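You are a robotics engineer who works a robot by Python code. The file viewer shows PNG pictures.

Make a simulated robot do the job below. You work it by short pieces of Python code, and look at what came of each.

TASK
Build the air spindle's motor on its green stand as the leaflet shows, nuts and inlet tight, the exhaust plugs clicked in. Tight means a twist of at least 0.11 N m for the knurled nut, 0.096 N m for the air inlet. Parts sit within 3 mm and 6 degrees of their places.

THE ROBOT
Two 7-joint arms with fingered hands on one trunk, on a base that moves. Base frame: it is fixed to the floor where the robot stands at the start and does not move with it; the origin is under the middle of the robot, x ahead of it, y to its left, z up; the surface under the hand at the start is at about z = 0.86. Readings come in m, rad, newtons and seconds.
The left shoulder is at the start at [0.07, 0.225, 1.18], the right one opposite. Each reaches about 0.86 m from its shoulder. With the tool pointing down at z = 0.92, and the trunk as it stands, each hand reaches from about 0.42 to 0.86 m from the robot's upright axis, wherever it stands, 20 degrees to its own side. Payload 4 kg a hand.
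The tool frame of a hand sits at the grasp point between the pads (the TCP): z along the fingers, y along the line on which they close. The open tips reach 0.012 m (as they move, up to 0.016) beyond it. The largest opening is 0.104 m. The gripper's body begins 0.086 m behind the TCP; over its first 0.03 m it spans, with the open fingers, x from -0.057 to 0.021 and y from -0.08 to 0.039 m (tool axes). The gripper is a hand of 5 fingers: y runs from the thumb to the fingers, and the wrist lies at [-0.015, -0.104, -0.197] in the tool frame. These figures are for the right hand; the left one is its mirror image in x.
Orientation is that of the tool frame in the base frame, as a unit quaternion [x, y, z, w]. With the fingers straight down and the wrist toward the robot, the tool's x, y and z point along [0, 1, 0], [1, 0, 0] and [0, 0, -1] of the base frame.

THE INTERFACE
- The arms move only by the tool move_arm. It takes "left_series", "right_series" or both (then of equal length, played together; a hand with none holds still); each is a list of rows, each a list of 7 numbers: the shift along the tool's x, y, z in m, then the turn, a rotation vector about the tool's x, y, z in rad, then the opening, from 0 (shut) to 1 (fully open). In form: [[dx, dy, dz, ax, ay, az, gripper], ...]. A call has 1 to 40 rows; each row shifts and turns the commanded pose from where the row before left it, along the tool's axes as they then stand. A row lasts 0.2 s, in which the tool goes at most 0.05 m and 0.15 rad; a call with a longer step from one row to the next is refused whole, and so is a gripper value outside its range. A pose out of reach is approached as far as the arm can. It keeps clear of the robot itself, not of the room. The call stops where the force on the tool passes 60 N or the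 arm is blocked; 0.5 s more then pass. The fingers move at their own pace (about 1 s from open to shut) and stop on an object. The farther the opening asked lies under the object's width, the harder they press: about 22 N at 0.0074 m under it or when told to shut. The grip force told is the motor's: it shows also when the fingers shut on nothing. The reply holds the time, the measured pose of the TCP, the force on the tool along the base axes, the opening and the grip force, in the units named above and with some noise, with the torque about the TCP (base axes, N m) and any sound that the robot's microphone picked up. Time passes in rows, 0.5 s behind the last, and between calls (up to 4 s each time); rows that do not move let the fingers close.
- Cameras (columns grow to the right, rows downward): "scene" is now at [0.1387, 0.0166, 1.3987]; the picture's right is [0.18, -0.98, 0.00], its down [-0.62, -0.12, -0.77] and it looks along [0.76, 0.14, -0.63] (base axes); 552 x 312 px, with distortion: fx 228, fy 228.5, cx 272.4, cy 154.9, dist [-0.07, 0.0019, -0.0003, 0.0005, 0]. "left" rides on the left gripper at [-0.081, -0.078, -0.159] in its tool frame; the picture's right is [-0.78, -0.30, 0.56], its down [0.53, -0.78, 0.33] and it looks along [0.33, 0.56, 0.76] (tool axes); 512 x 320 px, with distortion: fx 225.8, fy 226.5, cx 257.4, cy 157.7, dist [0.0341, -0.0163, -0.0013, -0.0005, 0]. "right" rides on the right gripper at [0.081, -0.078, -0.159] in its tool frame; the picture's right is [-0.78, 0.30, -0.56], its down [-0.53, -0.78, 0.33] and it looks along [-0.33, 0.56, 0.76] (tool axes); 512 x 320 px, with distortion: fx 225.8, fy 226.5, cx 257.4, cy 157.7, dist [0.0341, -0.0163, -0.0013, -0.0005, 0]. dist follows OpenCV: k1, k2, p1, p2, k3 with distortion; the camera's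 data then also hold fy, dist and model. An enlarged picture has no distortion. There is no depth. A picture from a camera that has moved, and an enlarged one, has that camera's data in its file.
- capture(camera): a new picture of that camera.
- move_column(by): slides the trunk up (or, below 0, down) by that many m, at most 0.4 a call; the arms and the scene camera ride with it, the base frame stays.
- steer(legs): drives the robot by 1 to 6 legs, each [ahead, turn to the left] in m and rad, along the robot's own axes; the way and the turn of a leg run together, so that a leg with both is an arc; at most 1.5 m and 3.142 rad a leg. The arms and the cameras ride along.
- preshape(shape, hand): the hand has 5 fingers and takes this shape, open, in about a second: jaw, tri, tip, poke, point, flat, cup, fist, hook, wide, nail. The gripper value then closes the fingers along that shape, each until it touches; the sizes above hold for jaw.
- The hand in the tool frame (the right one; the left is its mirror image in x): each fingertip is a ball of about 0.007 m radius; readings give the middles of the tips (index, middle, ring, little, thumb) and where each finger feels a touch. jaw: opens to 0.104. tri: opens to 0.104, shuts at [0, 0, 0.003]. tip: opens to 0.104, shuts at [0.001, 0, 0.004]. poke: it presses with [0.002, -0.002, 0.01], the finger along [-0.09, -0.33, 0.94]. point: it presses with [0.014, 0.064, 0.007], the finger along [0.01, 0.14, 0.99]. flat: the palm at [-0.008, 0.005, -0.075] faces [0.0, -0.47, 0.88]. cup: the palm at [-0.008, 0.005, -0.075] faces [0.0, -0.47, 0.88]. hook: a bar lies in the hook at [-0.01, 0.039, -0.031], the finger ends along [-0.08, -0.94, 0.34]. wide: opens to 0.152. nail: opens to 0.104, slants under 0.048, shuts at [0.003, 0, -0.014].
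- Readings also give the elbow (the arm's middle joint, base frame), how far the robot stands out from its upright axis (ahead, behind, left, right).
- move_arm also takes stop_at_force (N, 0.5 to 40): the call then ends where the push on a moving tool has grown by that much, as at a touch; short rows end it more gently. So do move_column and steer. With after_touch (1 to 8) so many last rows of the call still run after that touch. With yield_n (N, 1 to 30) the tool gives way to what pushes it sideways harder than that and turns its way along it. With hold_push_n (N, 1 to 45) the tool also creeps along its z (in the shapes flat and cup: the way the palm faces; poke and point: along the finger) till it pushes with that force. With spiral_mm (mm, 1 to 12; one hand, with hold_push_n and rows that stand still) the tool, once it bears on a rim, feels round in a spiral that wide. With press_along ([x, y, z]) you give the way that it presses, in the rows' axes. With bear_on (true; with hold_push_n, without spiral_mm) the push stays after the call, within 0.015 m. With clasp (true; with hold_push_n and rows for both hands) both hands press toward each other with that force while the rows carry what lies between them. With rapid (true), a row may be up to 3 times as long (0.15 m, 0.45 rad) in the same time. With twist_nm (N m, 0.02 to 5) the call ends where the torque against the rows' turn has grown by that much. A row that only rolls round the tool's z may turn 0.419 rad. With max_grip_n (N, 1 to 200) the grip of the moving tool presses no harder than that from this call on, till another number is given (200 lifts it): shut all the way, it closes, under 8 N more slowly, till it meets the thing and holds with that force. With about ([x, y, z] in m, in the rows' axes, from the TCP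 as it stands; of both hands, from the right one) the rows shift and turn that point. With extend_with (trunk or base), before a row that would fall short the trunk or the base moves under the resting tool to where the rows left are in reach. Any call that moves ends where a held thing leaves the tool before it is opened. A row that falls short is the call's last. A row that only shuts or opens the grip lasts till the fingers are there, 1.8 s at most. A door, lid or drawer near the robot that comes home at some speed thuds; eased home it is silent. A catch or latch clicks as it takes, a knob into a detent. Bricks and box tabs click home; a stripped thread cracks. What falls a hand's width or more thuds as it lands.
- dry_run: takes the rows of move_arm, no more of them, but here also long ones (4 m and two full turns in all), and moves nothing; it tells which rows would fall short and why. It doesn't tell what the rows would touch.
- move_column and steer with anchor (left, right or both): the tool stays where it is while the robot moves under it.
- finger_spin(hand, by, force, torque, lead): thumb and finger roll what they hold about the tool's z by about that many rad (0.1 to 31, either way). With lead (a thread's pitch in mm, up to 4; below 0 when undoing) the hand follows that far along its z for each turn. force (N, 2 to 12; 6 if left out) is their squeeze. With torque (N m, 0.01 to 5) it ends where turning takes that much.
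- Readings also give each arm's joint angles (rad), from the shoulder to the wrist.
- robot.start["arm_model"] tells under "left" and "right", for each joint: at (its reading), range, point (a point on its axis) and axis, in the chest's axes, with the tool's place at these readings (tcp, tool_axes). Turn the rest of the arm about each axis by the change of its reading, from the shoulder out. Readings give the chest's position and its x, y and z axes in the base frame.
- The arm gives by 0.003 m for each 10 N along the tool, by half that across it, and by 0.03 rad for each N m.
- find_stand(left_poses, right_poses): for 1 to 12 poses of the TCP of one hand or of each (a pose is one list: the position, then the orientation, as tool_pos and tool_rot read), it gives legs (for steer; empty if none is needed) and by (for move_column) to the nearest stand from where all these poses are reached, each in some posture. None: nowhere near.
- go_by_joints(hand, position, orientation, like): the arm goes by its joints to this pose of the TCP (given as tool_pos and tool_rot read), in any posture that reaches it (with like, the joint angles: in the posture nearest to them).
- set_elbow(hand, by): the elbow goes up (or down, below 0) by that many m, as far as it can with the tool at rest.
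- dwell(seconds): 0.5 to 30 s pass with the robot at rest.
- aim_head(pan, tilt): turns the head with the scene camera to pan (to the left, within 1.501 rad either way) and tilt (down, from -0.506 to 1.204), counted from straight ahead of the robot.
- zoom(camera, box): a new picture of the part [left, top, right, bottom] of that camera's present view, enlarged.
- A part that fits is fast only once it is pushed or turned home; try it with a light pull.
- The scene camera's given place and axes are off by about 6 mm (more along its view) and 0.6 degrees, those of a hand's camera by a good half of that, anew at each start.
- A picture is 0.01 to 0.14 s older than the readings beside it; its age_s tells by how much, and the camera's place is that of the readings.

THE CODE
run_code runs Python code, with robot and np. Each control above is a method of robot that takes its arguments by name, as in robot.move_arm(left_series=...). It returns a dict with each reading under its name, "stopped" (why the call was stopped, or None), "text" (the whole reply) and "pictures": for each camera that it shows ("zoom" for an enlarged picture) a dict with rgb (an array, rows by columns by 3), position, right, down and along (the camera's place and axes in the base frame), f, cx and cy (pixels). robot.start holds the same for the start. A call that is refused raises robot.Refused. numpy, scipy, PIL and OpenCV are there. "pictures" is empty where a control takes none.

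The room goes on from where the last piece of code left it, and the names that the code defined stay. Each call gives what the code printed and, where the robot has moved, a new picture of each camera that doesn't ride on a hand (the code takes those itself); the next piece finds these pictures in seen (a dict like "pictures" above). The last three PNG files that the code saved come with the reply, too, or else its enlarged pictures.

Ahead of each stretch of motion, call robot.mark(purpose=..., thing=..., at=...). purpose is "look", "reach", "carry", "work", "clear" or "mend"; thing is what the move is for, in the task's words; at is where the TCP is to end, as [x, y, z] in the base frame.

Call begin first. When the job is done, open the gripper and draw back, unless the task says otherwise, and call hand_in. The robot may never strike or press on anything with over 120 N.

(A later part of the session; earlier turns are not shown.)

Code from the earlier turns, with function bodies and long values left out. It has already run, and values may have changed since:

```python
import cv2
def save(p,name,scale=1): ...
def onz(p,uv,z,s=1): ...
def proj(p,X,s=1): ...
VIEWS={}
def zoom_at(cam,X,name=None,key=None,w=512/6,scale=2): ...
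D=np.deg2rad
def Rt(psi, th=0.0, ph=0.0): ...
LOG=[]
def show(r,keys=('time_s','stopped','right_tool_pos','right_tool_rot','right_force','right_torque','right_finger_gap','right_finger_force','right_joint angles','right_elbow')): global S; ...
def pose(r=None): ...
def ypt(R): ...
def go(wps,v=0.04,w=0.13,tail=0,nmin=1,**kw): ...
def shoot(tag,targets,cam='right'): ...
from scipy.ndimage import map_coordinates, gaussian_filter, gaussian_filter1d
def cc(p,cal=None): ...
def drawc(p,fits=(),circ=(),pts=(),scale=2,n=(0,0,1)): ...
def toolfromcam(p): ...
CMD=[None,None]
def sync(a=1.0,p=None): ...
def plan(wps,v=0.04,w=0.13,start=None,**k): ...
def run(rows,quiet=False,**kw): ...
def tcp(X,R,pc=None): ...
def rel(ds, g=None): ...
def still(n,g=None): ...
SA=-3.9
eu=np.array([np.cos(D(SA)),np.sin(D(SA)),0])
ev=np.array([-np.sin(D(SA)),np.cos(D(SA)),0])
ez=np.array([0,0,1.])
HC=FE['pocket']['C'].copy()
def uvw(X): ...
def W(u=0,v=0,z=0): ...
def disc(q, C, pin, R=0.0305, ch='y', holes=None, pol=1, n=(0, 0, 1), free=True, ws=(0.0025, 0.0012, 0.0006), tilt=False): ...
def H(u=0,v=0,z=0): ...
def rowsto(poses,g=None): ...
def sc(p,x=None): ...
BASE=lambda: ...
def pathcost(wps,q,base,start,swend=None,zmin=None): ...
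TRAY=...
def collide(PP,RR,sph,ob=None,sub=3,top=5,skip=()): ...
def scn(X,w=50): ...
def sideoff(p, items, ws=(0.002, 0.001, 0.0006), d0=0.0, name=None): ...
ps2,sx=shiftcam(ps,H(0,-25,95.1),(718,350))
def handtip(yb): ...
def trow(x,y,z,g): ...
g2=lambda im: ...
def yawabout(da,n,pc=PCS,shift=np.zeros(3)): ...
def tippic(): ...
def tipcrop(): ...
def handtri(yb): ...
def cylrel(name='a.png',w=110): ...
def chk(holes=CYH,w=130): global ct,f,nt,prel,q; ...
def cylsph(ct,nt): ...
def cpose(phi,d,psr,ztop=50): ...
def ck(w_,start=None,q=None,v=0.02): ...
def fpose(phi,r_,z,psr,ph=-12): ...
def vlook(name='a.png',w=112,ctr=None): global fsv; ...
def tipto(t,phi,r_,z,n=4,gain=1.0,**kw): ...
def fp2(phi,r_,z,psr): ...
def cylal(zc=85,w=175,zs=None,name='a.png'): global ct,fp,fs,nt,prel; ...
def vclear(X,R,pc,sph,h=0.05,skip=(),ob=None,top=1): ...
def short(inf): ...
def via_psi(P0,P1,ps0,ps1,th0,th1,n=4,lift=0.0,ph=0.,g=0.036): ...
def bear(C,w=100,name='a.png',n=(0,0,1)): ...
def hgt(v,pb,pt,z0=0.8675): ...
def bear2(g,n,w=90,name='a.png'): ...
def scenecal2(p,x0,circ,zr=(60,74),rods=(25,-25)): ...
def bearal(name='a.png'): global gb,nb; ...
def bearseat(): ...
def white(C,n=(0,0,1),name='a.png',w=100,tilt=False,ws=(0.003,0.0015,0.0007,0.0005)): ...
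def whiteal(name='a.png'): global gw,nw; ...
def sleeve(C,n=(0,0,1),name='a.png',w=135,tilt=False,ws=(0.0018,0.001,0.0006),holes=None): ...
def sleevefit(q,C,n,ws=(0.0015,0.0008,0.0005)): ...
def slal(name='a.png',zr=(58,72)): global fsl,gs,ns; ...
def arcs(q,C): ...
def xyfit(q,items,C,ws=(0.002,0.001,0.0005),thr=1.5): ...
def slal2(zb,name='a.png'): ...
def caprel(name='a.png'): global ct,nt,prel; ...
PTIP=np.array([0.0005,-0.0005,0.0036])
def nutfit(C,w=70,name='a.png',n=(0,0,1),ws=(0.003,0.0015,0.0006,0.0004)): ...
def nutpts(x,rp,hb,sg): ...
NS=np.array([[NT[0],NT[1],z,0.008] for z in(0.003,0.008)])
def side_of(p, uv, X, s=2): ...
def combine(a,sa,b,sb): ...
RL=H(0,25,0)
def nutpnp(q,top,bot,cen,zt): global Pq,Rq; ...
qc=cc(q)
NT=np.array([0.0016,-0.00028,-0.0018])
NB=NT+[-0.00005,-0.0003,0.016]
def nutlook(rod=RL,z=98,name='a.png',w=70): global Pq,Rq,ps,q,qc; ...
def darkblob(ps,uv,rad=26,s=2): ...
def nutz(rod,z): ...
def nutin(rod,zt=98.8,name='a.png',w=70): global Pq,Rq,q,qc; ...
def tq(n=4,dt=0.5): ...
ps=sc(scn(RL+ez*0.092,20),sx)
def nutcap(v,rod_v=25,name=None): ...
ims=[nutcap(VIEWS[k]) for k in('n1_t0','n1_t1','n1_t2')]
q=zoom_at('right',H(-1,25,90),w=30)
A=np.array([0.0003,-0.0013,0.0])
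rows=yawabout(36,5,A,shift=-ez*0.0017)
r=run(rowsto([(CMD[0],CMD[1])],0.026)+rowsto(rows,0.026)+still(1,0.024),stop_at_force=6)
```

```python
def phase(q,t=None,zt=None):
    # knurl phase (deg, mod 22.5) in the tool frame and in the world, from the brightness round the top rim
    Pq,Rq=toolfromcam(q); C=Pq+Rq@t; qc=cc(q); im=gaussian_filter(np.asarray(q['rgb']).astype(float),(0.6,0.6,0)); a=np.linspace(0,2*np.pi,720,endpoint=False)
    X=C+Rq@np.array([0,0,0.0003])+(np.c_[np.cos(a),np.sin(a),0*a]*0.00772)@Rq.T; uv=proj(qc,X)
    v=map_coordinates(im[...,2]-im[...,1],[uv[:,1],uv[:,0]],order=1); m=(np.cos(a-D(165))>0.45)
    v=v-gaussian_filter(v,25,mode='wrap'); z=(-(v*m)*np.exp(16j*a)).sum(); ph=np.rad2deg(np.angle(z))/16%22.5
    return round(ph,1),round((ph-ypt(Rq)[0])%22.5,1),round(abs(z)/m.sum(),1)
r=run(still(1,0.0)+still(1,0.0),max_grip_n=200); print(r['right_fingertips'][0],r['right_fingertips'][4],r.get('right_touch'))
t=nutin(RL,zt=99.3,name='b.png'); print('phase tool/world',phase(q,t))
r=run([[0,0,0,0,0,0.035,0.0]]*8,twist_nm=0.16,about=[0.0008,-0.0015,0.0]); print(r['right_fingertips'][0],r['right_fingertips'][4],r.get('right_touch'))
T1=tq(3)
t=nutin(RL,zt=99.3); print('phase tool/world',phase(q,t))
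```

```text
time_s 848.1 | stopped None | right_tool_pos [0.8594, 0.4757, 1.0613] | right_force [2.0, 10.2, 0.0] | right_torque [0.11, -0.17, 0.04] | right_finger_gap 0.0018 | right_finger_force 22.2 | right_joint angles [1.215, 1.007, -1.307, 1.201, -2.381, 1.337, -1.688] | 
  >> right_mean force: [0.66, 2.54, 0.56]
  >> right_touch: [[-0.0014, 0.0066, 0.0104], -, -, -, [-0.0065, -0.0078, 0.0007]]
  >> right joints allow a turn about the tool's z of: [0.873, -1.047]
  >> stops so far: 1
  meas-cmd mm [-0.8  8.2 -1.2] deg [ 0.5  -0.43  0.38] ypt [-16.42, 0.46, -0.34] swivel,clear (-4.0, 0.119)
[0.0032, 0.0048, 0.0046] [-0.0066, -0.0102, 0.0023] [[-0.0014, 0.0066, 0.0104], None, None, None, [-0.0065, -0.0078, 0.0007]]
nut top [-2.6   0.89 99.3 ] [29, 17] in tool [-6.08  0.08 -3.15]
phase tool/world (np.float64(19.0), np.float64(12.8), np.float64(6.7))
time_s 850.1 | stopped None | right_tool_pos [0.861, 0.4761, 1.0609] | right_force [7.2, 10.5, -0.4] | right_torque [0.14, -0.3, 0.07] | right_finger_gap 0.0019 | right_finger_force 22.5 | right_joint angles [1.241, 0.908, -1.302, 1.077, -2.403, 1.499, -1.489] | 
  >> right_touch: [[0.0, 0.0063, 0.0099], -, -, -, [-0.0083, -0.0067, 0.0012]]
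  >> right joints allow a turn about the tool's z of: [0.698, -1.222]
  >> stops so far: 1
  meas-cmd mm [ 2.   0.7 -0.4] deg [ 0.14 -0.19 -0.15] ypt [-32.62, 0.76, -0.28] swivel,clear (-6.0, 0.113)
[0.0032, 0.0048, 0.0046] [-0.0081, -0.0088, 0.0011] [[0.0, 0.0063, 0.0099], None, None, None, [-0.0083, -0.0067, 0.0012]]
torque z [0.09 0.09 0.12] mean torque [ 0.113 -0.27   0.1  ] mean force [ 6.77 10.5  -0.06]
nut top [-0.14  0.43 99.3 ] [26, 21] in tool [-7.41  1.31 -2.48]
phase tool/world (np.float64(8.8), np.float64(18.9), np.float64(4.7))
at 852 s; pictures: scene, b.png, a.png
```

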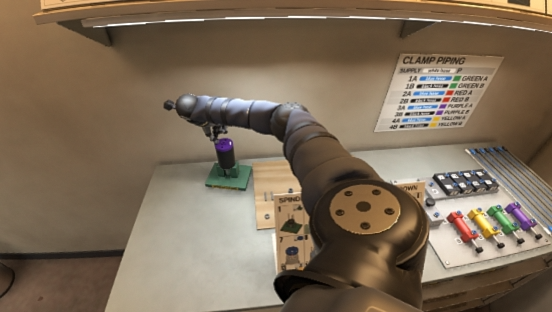

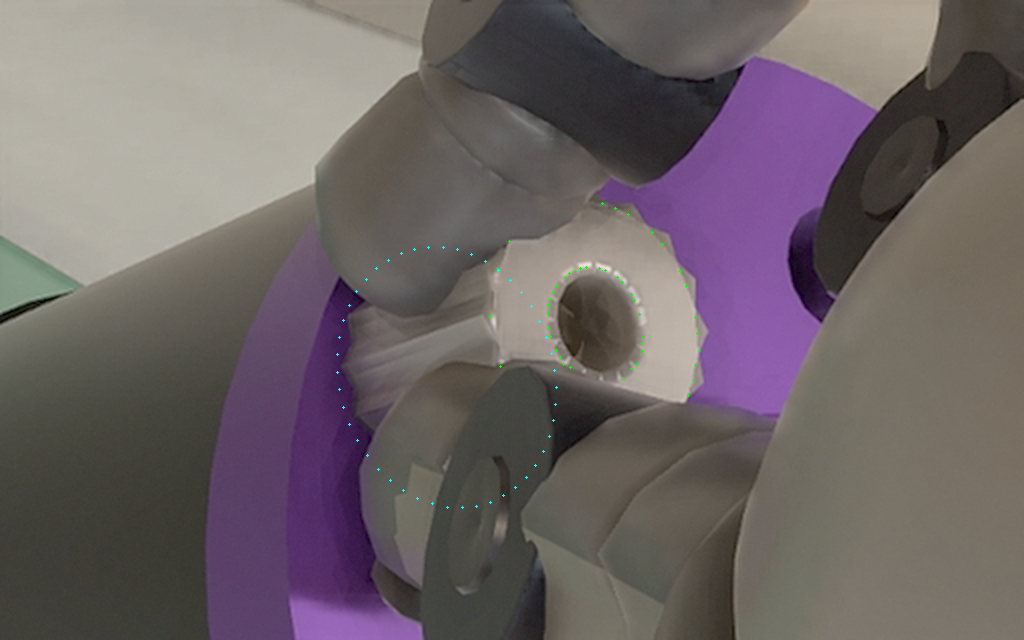

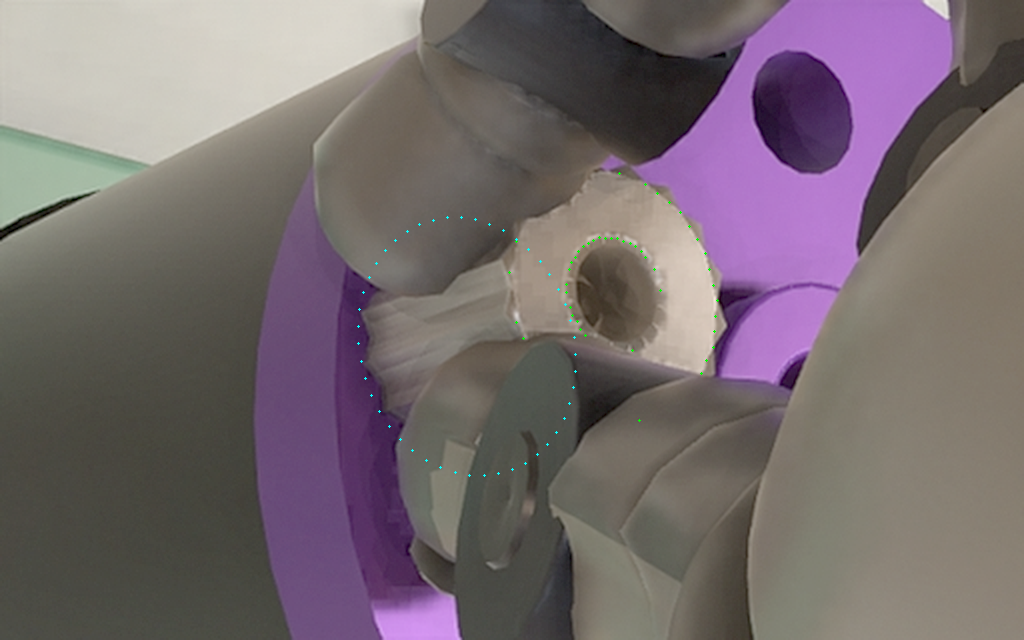

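```python
robot.mark(purpose='mend',thing='knurled nut (hard pinch slid off it)',at=[float(x) for x in H(0,25,98.3)])
r=run([trow(0,0,0,27)],max_grip_n=12); sync(0.7)
t=nutin(RL,zt=99.3)
d=t*1e3-[0.7,-1.3,-1.3]; print(d)
r=run([trow(d[0]*0.5,d[1]*0.5,d[2]*0.8,27),trow(d[0]*0.4,d[1]*0.4,d[2]*0.2,26)],stop_at_force=5); print(r['right_fingertips'][0],r['right_fingertips'][4],r.get('right_touch'))
t=nutin(RL,zt=99.3); print('phase tool/world',phase(q,t)); _=nutcap(q); VIEWS['n1_t4']=q
ps=sc(scn(RL+ez*0.092,20),sx); save({'rgb':g2(ps['rgb'])},'b.png',2)
h=nutz(RL,99); print('plug hole',side_of(ps,darkblob(ps,proj(ps,H(-22,0,82.8),2),40),H(-22,0,0))[:2])
```

```text
time_s 855.2 | stopped None | right_tool_pos [0.8596, 0.4776, 1.0609] | right_force [-1.6, 1.0, -0.5] | right_torque [-0.01, -0.02, 0.01] | right_finger_gap 0.0288 | right_finger_force 0.0 | right_joint angles [1.248, 0.881, -1.306, 1.037, -2.4, 1.506, -1.499] | 
  >> right_mean force: [0.29, 0.21, -0.17]
  >> right joints allow a turn about the tool's z of: [0.524, -1.222]
  >> stops so far: 1
  meas-cmd mm [ 0.6  2.2 -0.4] deg [-0.28  0.36 -0.82] ypt [-33.28, 0.1, -0.05] swivel,clear (-6.3, 0.114)
nut top [-1.45  1.53 99.3 ] [33, 24] in tool [-7.42  2.15 -3.68]
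[-8.1206  3.4465 -2.3779]
time_s 856.1 | stopped None | right_tool_pos [0.8588, 0.4612, 1.0637] | right_force [0.5, 0.2, -0.5] | right_torque [0.0, -0.01, 0.04] | right_finger_gap 0.0254 | right_finger_force 0.0 | right_joint angles [1.237, 0.937, -1.302, 1.107, -2.391, 1.515, -1.491] | 
  >> right_touch: [-, -, -, -, [0.0033, -0.0107, 0.002]]
  >> right joints allow a turn about the tool's z of: [0.698, -1.222]
  >> stops so far: 1
  meas-cmd mm [ 0.8 -7.9  0.3] deg [-0.24  0.15 -0.15] ypt [-33.18, -0.05, -0.1] swivel,clear (-5.6, 0.116)
[0.0008, 0.016, 0.0026] [-0.0005, -0.0179, 0.0019] [None, None, None, None, [0.0033, -0.0107, 0.002]]
nut top [-0.91  1.17 99.3 ] [31, 25] in tool [ 6.91 -3.74 -0.1 ]
phase tool/world (np.float64(7.0), np.float64(17.7), np.float64(7.0))
cap [-1.26  0.98 83.  ] [19, 25, 30] nut [599.6 304.9] [29, 29] side 0.41 height over cap 16.33
scene: nut top hole [577.5 306.4] side 0.83 height 99.28
plug hole (np.float64(-0.05988547100728653), np.float64(82.54110370978474))
at 856 s; pictures: scene, a.png, b.png
```

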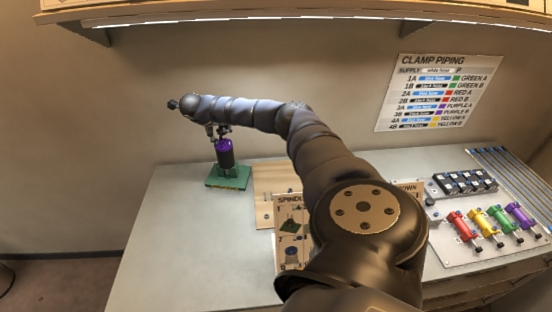

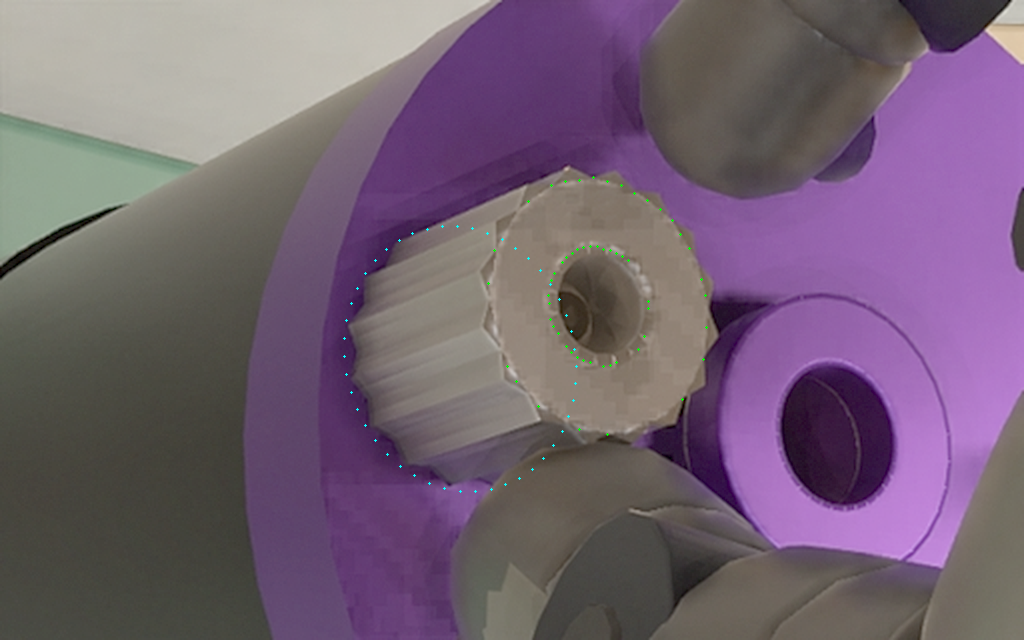

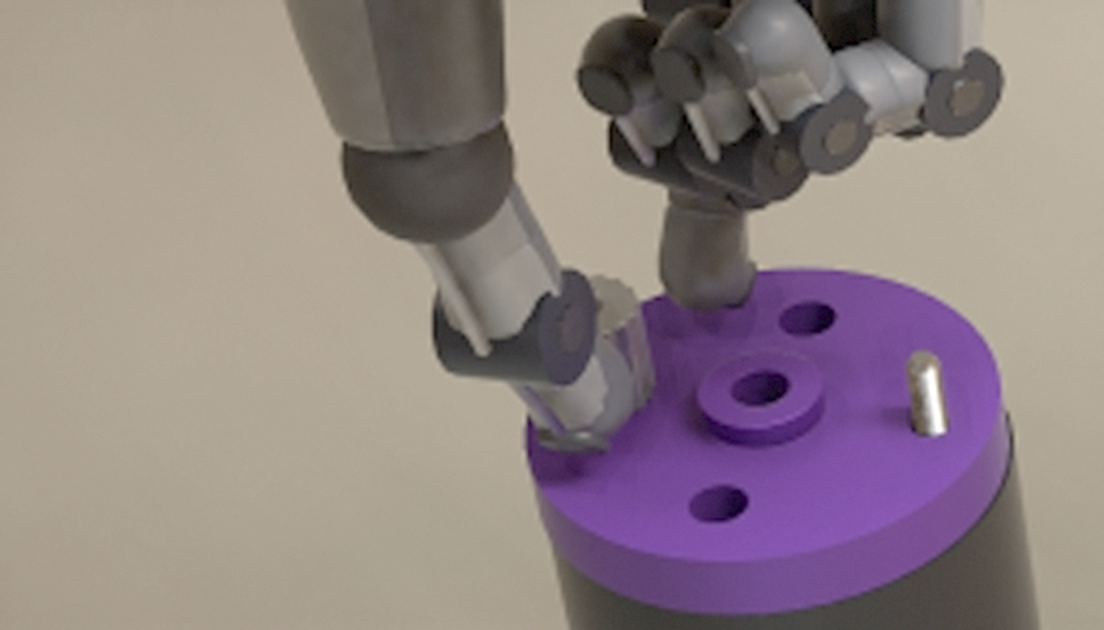

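```python
def nutphase(v,rod=RL,zt=99.3):
    best=None
    for du in(-3,-1.5,0):
        for dv in(-1.5,0,1.5):
            f_=disc(v,rod+W(du,dv,zt),0,holes=[(0,0,0.00335,0,'y',0),(0,0,0.0073,0,'y',0)],free=False,ws=(0.001,0.0005,0.0003))
            if best is None or sum(f_['cnt'])>sum(best['cnt']): best=f_
    Pv,Rv=toolfromcam(v); t=Rv.T@(best['C']-Pv); return t,phase(v,t),ypt(Rv)[0]
ims=[]
for k in('n1_t0','n1_t1','n1_t2','n1_t3','n1_t4'):
    v=VIEWS[k]; t_,ph_,ps_=nutphase(v); print(k,(t_*1e3).round(1),[float(x) for x in ph_],ps_)
    Pv,Rv=toolfromcam(v); C=Pv+Rv@t_
    # rectified top view, world axes
    g=np.linspace(-0.011,0.011,380); U,V=np.meshgrid(g,g); X=C+U.reshape(-1,1)*(-ev)+V.reshape(-1,1)*(-eu); uv=proj(cc(v),X).astype(np.float32)
    ims.append(cv2.remap(np.asarray(v['rgb']),uv[:,0].reshape(380,380),uv[:,1].reshape(380,380),cv2.INTER_CUBIC))
save({'rgb':g2(np.hstack(ims))},'a.png')
for l in LOG[-14:]: print(l['time_s'],l['right_tool_pos'],[k for k in l if 'sound' in k.lower() or 'heard' in k.lower()])
```

```text
n1_t0 [-0.  -0.7 -1.4] [14.3, 2.5, 7.5] -33.21
n1_t1 [ 0.5 -1.1 -1. ] [14.3, 22.0, 11.4] -52.72
n1_t2 [-0.1 -1.5  1.3] [5.9, 13.7, 9.6] -52.82
n1_t3 [ 1.2 -1.7 -1.9] [18.4, 13.2, 9.0] -17.37
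n1_t4 [ 6.9 -3.7 -0.1] [7.0, 17.7, 7.0] -33.22
736.6 [0.8549, 0.4676, 1.0685] []
737.9 [0.8581, 0.4672, 1.0607] []
738.3 [0.8581, 0.4675, 1.0612] []
808.5 [0.8516, 0.4564, 1.0592] []
809.9 [0.8578, 0.4675, 1.0622] []
810.6 [0.8584, 0.4667, 1.0618] []
812.3 [0.8584, 0.4667, 1.0618] []
817.0 [0.8582, 0.4666, 1.0622] []
843.9 [0.8596, 0.4669, 1.0642] []
846.6 [0.8593, 0.4669, 1.0621] []
848.1 [0.8594, 0.4757, 1.0613] []
850.1 [0.861, 0.4761, 1.0609] []
855.2 [0.8596, 0.4776, 1.0609] []
856.1 [0.8588, 0.4612, 1.0637] []
at 856 s; pictures: a.png
```

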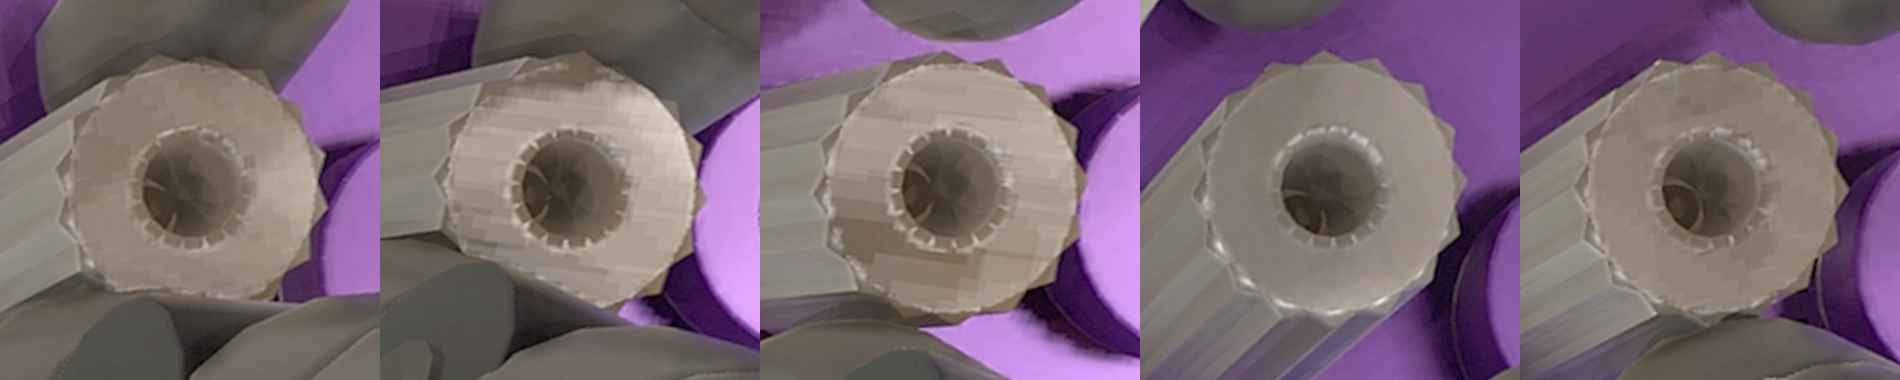

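```python
N2=np.array([0.8015,-0.0405,0.8835])
TRAY.update({'n2':(0.8015,-0.0405,0.008,0.884),'p1':(0.674,-0.024,0.009,0.894),'p2':(0.670,-0.079,0.009,0.894),'nutL':(*H(0,25)[:2],0.008,HC[2]+0.099),'boss':(*HC[:2],0.009,HC[2]+0.087)})
TRAY['inlet']=(0.7354,-0.0576,0.008,0.912)
q0=np.array(S['right_joint angles']); st=(CMD[0].copy(),CMD[1].copy())
for ps_ in range(-100,-10,10):
    Rn=Rt(ps_); Pn=tcp(np.r_[N2[:2],0.8785],Rn,PTIP)
    w_=[(CMD[0]+ez*0.03,CMD[1],0.03),(np.array([0.845,0.36,1.095]),Rt(-38),0.03),(np.array([0.815,0.12,1.04]),Rt((ps_-38)/2),0.03),(Pn+[0.002,0.015,0.075],Rn,0.028),(Pn,Rn,0.028)]
    print(ps_,[(k,float(c)) for k,c,i,p in vclear(np.r_[N2[:2],0.8785],Rn,PTIP,np.vstack([handtip(21),handtip(13)]),skip=('table','n2'),top=1)],short(pathcost(w_,q0,BASE(),st)[1]))
```

```text
-100 [('inlet', 8.6)] {'n': 17.0, 'mg': 0.1, 'elb': -0.042, 'clr': 0.033, 'err': 0.0009, 'wall': 0.027, 'sw': 52.0, 'q': array([ 0.61,  1.08, -1.56,  0.13, -1.46,  1.11, -1.35])}
-90 [('inlet', 8.8)] {'n': 17.0, 'mg': 0.42, 'elb': -0.04, 'clr': 0.077, 'err': 0.0, 'wall': 0.04, 'sw': 55.0, 'q': array([ 0.63,  1.28, -1.68,  0.54, -1.53,  0.96, -1.22])}
-80 [('inlet', 12.4)] {'n': 17.0, 'mg': 0.42, 'elb': -0.045, 'clr': 0.087, 'err': 0.0, 'wall': 0.053, 'sw': 59.0, 'q': array([ 0.66,  1.36, -1.76,  0.71, -1.6 ,  0.82, -1.22])}
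-70 [('inlet', 17.1)] {'n': 17.0, 'mg': 0.42, 'elb': -0.043, 'clr': 0.09, 'err': 0.0, 'wall': 0.053, 'sw': 62.0, 'q': array([ 0.69,  1.41, -1.83,  0.82, -1.69,  0.69, -1.24])}
-60 [('inlet', 21.2)] {'n': 17.0, 'mg': 0.42, 'elb': -0.04, 'clr': 0.089, 'err': 0.0, 'wall': 0.053, 'sw': 64.0, 'q': array([ 0.71,  1.46, -1.89,  0.9 , -1.78,  0.56, -1.26])}
-50 [('inlet', 24.8)] {'n': 17.0, 'mg': 0.42, 'elb': -0.034, 'clr': 0.087, 'err': 0.0, 'wall': 0.053, 'sw': 67.0, 'q': array([ 0.72,  1.49, -1.95,  0.95, -1.88,  0.42, -1.29])}
-40 [('inlet', 28.1)] {'n': 17.0, 'mg': 0.42, 'elb': -0.029, 'clr': 0.084, 'err': 0.0, 'wall': 0.053, 'sw': 71.0, 'q': array([ 0.73,  1.51, -2.01,  0.96, -1.99,  0.28, -1.29])}
-30 [('inlet', 31.5)] {'n': 17.0, 'mg': 0.42, 'elb': -0.025, 'clr': 0.082, 'err': 0.0, 'wall': 0.053, 'sw': 75.0, 'q': array([ 0.74,  1.51, -2.08,  0.96, -2.19,  0.12, -1.2 ])}
-20 [('inlet', 25.2)] {'n': 17.0, 'mg': 0.39, 'elb': -0.021, 'clr': 0.08, 'err': 0.0015, 'wall': 0.053, 'sw': 79.0, 'q': array([ 0.6 ,  1.51, -1.99,  0.91, -1.75, -0.04, -1.75])}
at 856 s; pictures: none, as the robot has not moved
```

```python
Rn=Rt(-60); Pn=tcp(np.r_[N2[:2],0.8785],Rn,PTIP)
robot.mark(purpose='clear',thing='knurled nut',at=[float(x) for x in CMD[0]+ez*0.03])
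r=run([trow(0.3,-0.6,-2,33),trow(0,0,-9,33),trow(0,0,-17,32)])
robot.mark(purpose='reach',thing='knurled nut (second)',at=[float(x) for x in Pn])
w_=[(np.array([0.848,0.37,1.10]),Rt(-38),0.03),(np.array([0.815,0.12,1.04]),Rt(-50),0.03),(Pn+[0.002,0.015,0.08],Rn,0.028),(Pn+[0,0,0.024],Rn,0.028)]
inf=pathcost(w_,np.array(S['right_joint angles']),BASE(),(CMD[0].copy(),CMD[1].copy()))[1]; print(short(inf))
rows,PP,RR=plan(w_); cl=collide(PP,RR,handtip(23),skip=('table','n2'),top=3); print(cl)
assert inf['mg']>0.05 and cl[0][1]>6
r=go(w_,tail=1); print(r['right_fingertips'][0],r['right_fingertips'][4])
shoot('40',{'inlet':np.array([0.7354,-0.0576,0.895]),'p1':np.array([0.674,-0.024,0.885]),'p2':np.array([0.670,-0.079,0.885])})
f,q,Pq,Rq=nutfit(N2,w=100)
```

```text
time_s 857.1 | stopped None | right_tool_pos [0.8585, 0.4618, 1.0921] | right_force [-0.2, -0.6, 0.6] | right_torque [-0.01, 0.0, -0.02] | right_finger_gap 0.0323 | right_finger_force 0.1 | right_joint angles [1.283, 0.951, -1.293, 1.133, -2.384, 1.567, -1.515] | 
  >> right joints allow a turn about the tool's z of: [0.698, -1.222]
  >> stops so far: 1
  meas-cmd mm [ 0.1 -0.   0.4] deg [ 0.16 -0.05  0.  ] ypt [-33.18, 0.1, -0.05] swivel,clear (-7.0, 0.125)
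{'n': 16.0, 'mg': 0.42, 'elb': -0.041, 'clr': 0.101, 'err': 0.0, 'wall': 0.054, 'sw': 60.0, 'q': array([ 0.76,  1.53, -1.86,  0.98, -1.84,  0.61, -1.26])}
[('nutL', np.float64(22.4), 1, [0.0, -24.0, 3.0]), ('rodL', np.float64(28.4), 1, [0.0, -24.0, 3.0]), ('rodR', np.float64(30.2), 2, [0.0, -24.0, 3.0])]
time_s 860.9 | stopped None | right_tool_pos [0.8011, -0.0427, 0.9049] | right_force [-0.2, -0.9, -0.2] | right_torque [0.0, 0.0, 0.02] | right_finger_gap 0.0281 | right_finger_force 0.0 | right_joint angles [0.691, 1.553, -1.754, 1.007, -1.857, 0.639, -1.279] | 
  >> right joints allow a turn about the tool's z of: [0.698, -1.571]
  >> stops so far: 1
  meas-cmd mm [-0.2 -1.5 -1.2] deg [ 0.08  0.14 -0.2 ] ypt [-60.2, -0.08, 0.14] swivel,clear (57.6, 0.1)
[0.0001, 0.021, 0.0031] [-0.0002, -0.0222, 0.0024]
not in view p1
nut top [ 0.8016 -0.0408  0.8835] r 3.40 50 in tool [ 1.01  0.11 23.32]
at 861 s; pictures: scene, a.png
```

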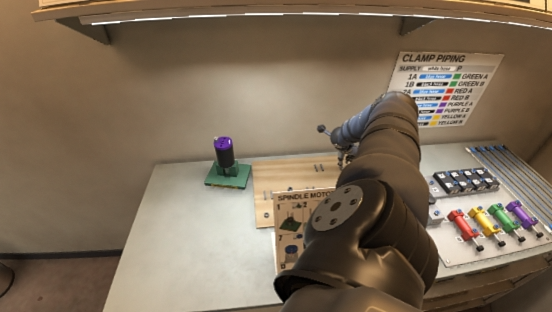

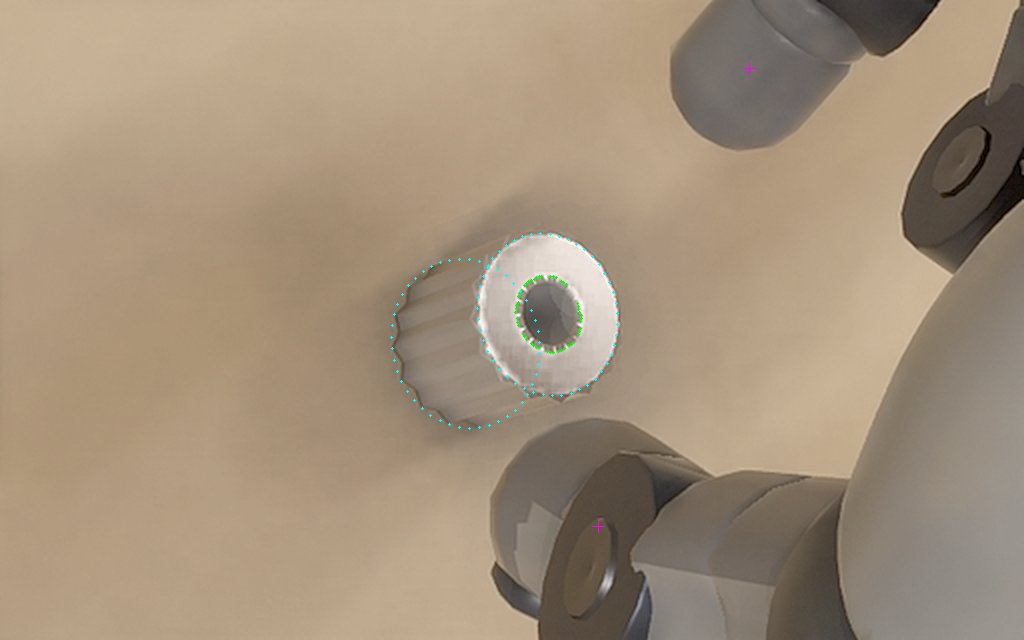

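```python
dx,dy,dz=0.6,0.6,23.0
r=run([trow(dx*0.6,dy*0.6,dz*0.4,28),trow(dx*0.4,dy*0.4,dz*0.33,27),trow(0,0,dz*0.17,26),trow(0,0,dz*0.10,25)],stop_at_force=3)
print(r['right_fingertips'][0],r['right_fingertips'][4],r.get('right_touch'))
f,q,Pq,Rq=nutfit(f['C'],w=70); print(Pq)
```

```text
time_s 862.5 | stopped None | right_tool_pos [0.802, -0.0418, 0.8827] | right_force [-0.8, -0.2, -0.4] | right_torque [0.02, -0.01, 0.02] | right_finger_gap 0.0221 | right_finger_force 0.0 | right_joint angles [0.649, 1.48, -1.773, 0.923, -1.812, 0.593, -1.279] | 
  >> right joints allow a turn about the tool's z of: [0.698, -0.524]
  >> stops so far: 1
  meas-cmd mm [-0.   0.1  0. ] deg [ 0.16  0.12 -0.13] ypt [-60.2, -0.05, 0.25] swivel,clear (60.9, 0.088)
[0.0004, 0.0204, 0.0048] [0.0006, -0.0191, 0.0025] None
nut top [ 0.8019 -0.0409  0.8835] r 2.98 37 in tool [-0.3  -0.34 -1.28]
[ 0.8023 -0.041   0.8822]
at 862 s; pictures: scene, a.png
```

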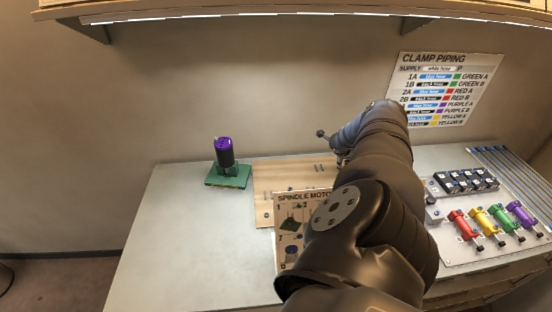

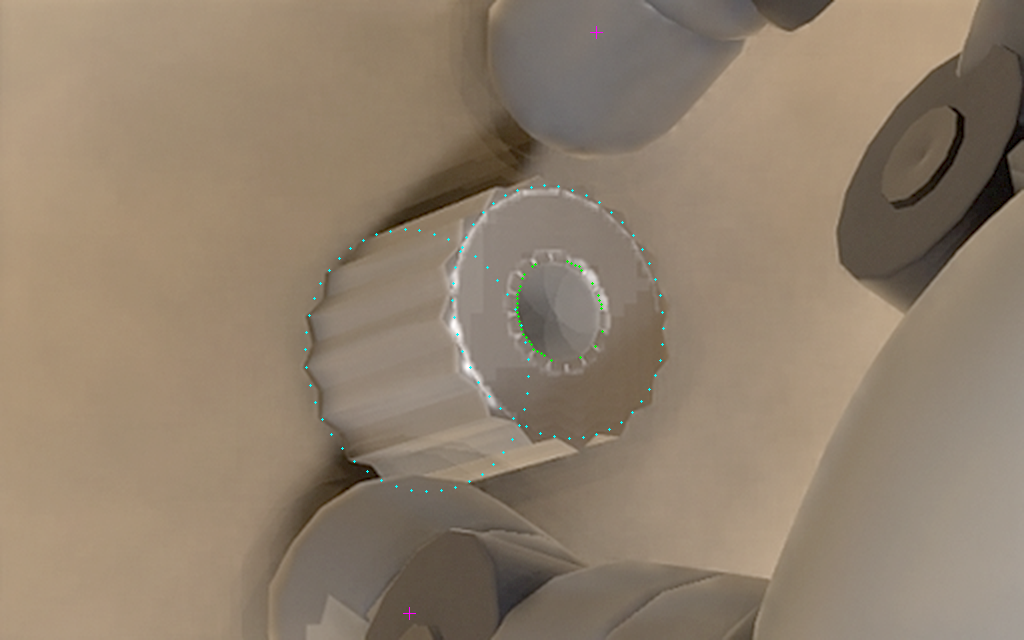

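```python
r=run([trow(-0.5,0.3,0,20)]+still(1,0.0),max_grip_n=7); print(r['right_fingertips'][0],r['right_fingertips'][4],r.get('right_touch'))
assert r['right_finger_force']>4 and r['right_finger_gap']>0.008
robot.mark(purpose='carry',thing='knurled nut (second)',at=[float(x) for x in H(0,-25,105)])
r=run(rel([[0,0,0.003],[0,0,0.007],[0,0.001,0.010]],0.0)); print(r['right_fingertips'][0],r['right_fingertips'][4],r.get('right_touch'))
P_,R_=pose(); q=zoom_at('right',P_+R_@np.array([0,0,0.005]),w=60); VIEWS['nut2_held']=q; Pq,Rq=toolfromcam(q)
save({'rgb':g2(drawc(q,circ=[(Pq+Rq@NT,0.0073),(Pq+Rq@NB,0.008)]))},'a.png')
```

```text
time_s 864.0 | stopped None | right_tool_pos [0.8015, -0.0418, 0.8821] | right_force [0.3, 0.1, -0.5] | right_torque [-0.02, -0.01, 0.0] | right_finger_gap 0.0135 | right_finger_force 7.1 | right_joint angles [0.646, 1.48, -1.775, 0.925, -1.813, 0.59, -1.278] | 
  >> right_touch: [[0.0018, 0.0072, 0.0042], -, -, -, [-0.0002, -0.009, 0.0031]]
  >> right joints allow a turn about the tool's z of: [0.698, -0.524]
  >> stops so far: 1
  meas-cmd mm [-0.3  0.6 -0.6] deg [ 0.13  0.23 -0.02] ypt [-60.09, -0.16, 0.28] swivel,clear (61.2, 0.087)
[0.0021, 0.0129, 0.0031] [-0.0004, -0.0142, 0.0033] [[0.0018, 0.0072, 0.0042], None, None, None, [-0.0002, -0.009, 0.0031]]
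time_s 865.1 | stopped None | right_tool_pos [0.8001, -0.0415, 0.9006] | right_force [0.5, -0.3, -0.2] | right_torque [0.0, -0.02, 0.0] | right_finger_gap 0.0122 | right_finger_force 7.0 | right_joint angles [0.674, 1.539, -1.749, 0.995, -1.854, 0.632, -1.276] | 
  >> right_touch: [[0.0013, 0.0072, 0.0039], -, -, -, [0.001, -0.0075, 0.003]]
  >> right joints allow a turn about the tool's z of: [0.698, -1.571]
  >> stops so far: 1
  meas-cmd mm [-1.7 -0.1 -2.1] deg [ 0.02  0.2  -0.02] ypt [-60.09, -0.19, 0.17] swivel,clear (58.2, 0.097)
[0.0012, 0.0121, 0.0037] [0.0008, -0.0143, 0.0028] [[0.0013, 0.0072, 0.0039], None, None, None, [0.001, -0.0075, 0.003]]
at 865 s; pictures: scene, a.png
```

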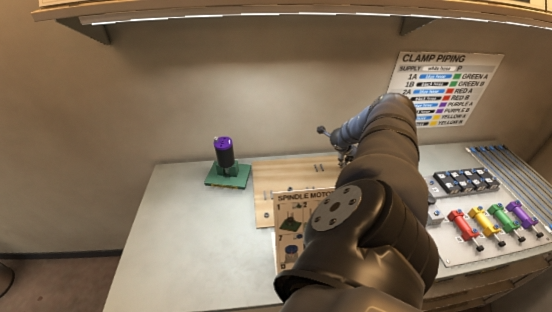

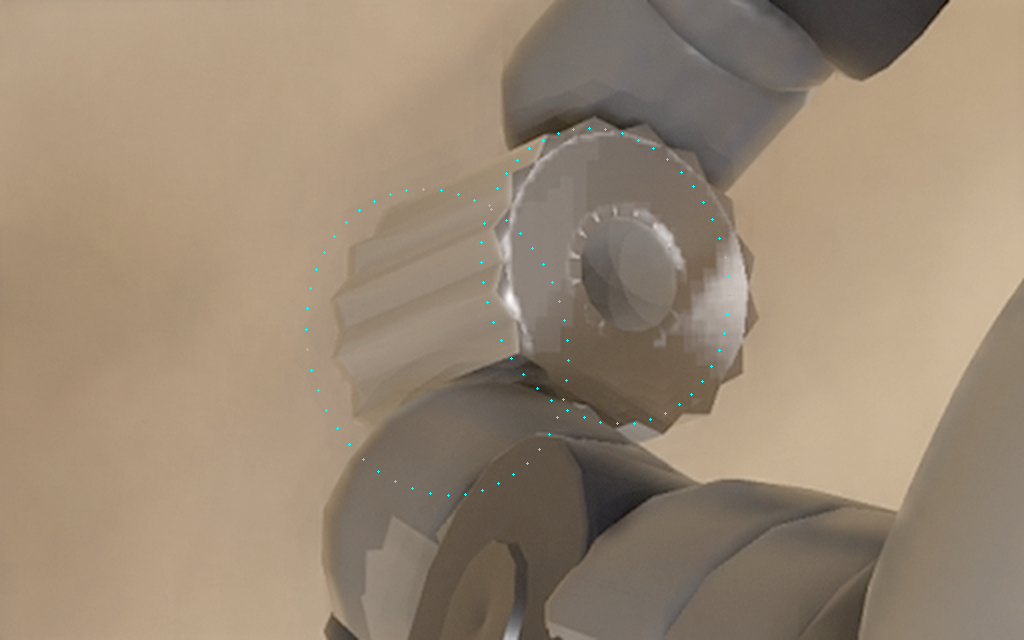

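```python
top=[(594,116),(646,125),(695,153),(733,199),(753,259),(758,319),(743,374),(711,414),(664,433),None,None,(518,353),None,None,(513,170),(547,134)]
bot={11:(353,414),12:(333,357),13:(331,299),14:(350,245),15:(382,208)}
Ct,Cb_=nutpnp(q,top,bot,(629,277),-1.8); NT=Rq.T@(Ct-Pq); NB=Rq.T@(Cb_-Pq); print(NT*1e3,NB*1e3); TRAY.pop('n2',None)
RRod=H(0,-25,0); RN=Rt(-45); PN2=tcp(H(-1.0,-25+0.9,101.5),RN,NB)
w_=[(CMD[0]+[0.002,0.02,0.06],CMD[1],0),(np.array([0.815,0.14,1.04]),Rt(-54),0),(np.array([0.838,0.33,1.092]),Rt(-47),0),(PN2+[0,-0.025,0.009],RN,0),(PN2,RN,0)]
inf=pathcost(w_,np.array(S['right_joint angles']),BASE(),(CMD[0].copy(),CMD[1].copy()))[1]; print(short(inf))
rows,PP,RR=plan(w_,0.034,0.12); cl=collide(PP,RR,np.vstack([NS,handtip(12)]),top=3,skip=('table',)); print(cl)
assert inf['mg']>0.05 and cl[0][1]>3
r=go(w_,v=0.034,w=0.12,tail=1); print(r['right_fingertips'][0],r['right_fingertips'][4],r.get('right_touch'))
nutlook(RRod,100); print('hand rod',sideoff(qc,[[(RRod,(84,89),0.0025)]]))
```

```text
[ 0.282  0.536 -1.807  0.033  0.007  0.967  8.011 16.045] 1.51
[ 0.2815  0.5361 -1.8067] [ 0.3872  0.0004 14.2293]
{'n': 15.0, 'mg': 0.29, 'elb': -0.045, 'clr': 0.109, 'err': 0.0, 'wall': 0.073, 'sw': -9.0, 'q': array([ 1.19,  1.02, -1.18,  1.21, -2.4 ,  1.71, -1.36])}
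[('rodR', np.float64(4.6), 17, [1.0, -1.0, 8.0]), ('housing', np.float64(16.7), 17, [1.0, -1.0, 8.0]), ('boss', np.float64(17.3), 17, [1.0, -1.0, 8.0])]
time_s 869.1 | stopped None | right_tool_pos [0.8411, 0.4195, 1.0811] | right_force [0.3, 0.4, 1.0] | right_torque [0.01, -0.02, 0.0] | right_finger_gap 0.0133 | right_finger_force 7.3 | right_joint angles [1.265, 1.026, -1.312, 1.222, -2.346, 1.681, -1.323] | 
  >> right_touch: [[0.0019, 0.0072, 0.0039], -, -, -, [0.0008, -0.0081, 0.0035]]
  >> right joints allow a turn about the tool's z of: [0.873, -1.396]
  >> stops so far: 1
  meas-cmd mm [-0.9 -1.6  1.4] deg [-0.06 -0.15  0.18] ypt [-44.82, 0.06, -0.15] swivel,clear (-4.8, 0.121)
[0.0012, 0.0121, 0.0037] [0.0006, -0.0144, 0.0015] [[0.0019, 0.0072, 0.0039], None, None, None, [0.0008, -0.0081, 0.0035]]
model nut bottom [ -2.58  -0.65 101.68]
hand rod ([(np.float64(-0.32), [10], 0.27)], array([ 0.95,  0.32, -0.  ]))
at 869 s; pictures: scene, a.png, b.png
```

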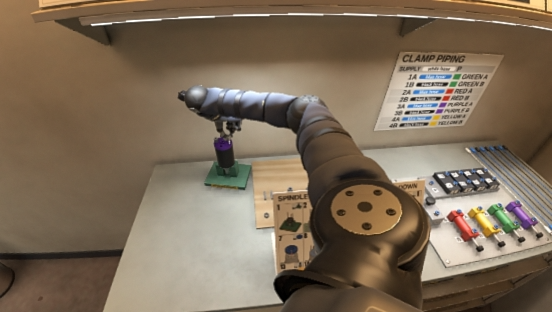

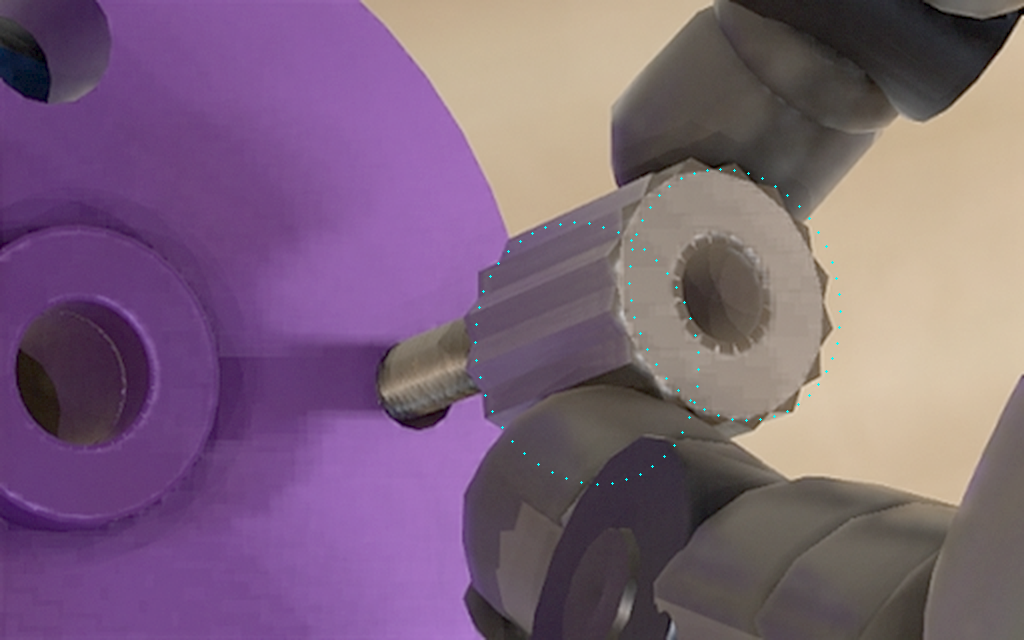

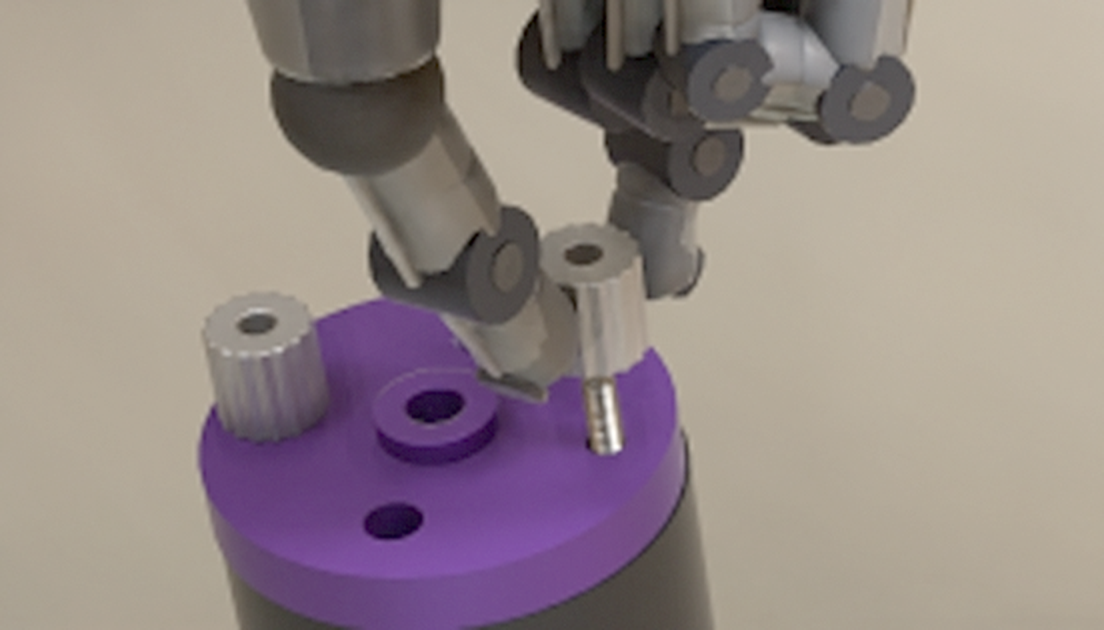

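```python
a_=side_of(qc,(724,292),RRod); b_=side_of(ps,darkblob(ps,(583,254)),RRod)
rb=[side_of(ps,uv,RRod)[0] for uv in((607,447),(598,385))]
print('hand nut top',a_,'scene nut top',b_,'rod in scene',rb,'right edge',side_of(ps,(649,340),RRod)[:2],'rod hole hand',side_of(qc,(413,387),RRod)[:2])
tilt=uvw(Rq@(NB-NT))[:2]*1e3; print('bottom-top',tilt)
off=combine(a_[0]+0.32,a_[2],b_[0]-np.mean(rb),b_[2])+tilt; print(off)
```

```text
hand nut top (np.float64(-2.1192490817517156), np.float64(116.85875287635072), array([0.9481, 0.3179])) scene nut top (np.float64(-0.8602161315803374), np.float64(115.90370367643187), array([-0.3635,  0.9316])) rod in scene [np.float64(0.21801345613172937), np.float64(0.0562115998395637)] right edge (np.float64(-8.086394195480592), np.float64(99.45185083451014)) rod hole hand (np.float64(-0.9174629786541836), np.float64(79.91721692064723))
bottom-top [-0.3614  0.3139]
[-1.7221 -1.2876]
at 869 s; pictures: none, as the robot has not moved
```

```python
r=run(rel([W(0.9,0.7,-2.0),W(0.5,0.4,-1.8)],0)+still(1,0),stop_at_force=2.5)
Ntv=Rq.T@(onz(qc,(724,292),(Pq+Rq@NT)[2],2)-Pq); NB=NB+Ntv-NT; NT=Ntv
nutlook(RRod,99); so=sideoff(qc,[[(RRod,(83,87),0.0025)]]); print('hand rod',so)
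a_=side_of(qc,proj(qc,Pq+Rq@NT,2),RRod); uv=darkblob(ps,proj(ps,RRod+ez*0.1125,2)); b_=side_of(ps,uv,RRod); print(uv,a_,b_)
```

```text
time_s 869.8 | stopped None | right_tool_pos [0.8429, 0.4208, 1.077] | right_force [0.3, 0.0, -0.7] | right_torque [-0.01, 0.03, -0.01] | right_finger_gap 0.0133 | right_finger_force 7.1 | right_joint angles [1.26, 1.018, -1.314, 1.203, -2.347, 1.669, -1.325] | 
  >> right_touch: [[0.0025, 0.0073, 0.0042], -, -, -, [0.0016, -0.008, 0.003]]
  >> right joints allow a turn about the tool's z of: [0.873, -1.396]
  >> stops so far: 1
  meas-cmd mm [-0.5 -0.4  0.6] deg [-0.04 -0.1   0.12] ypt [-44.82, 0.06, -0.15] swivel,clear (-4.6, 0.119)
model nut bottom [-2.26  1.61 98.79]
hand rod ([(np.float64(0.55), [7], 0.84)], array([ 0.95,  0.31, -0.  ]))
[572.3468 265.9932] (np.float64(-1.4241213121850582), np.float64(112.30249690824645), array([0.9506, 0.3103])) (np.float64(0.8403837978271045), np.float64(113.18327211140189), array([-0.3626,  0.932 ]))
at 870 s; pictures: scene, a.png, b.png
```

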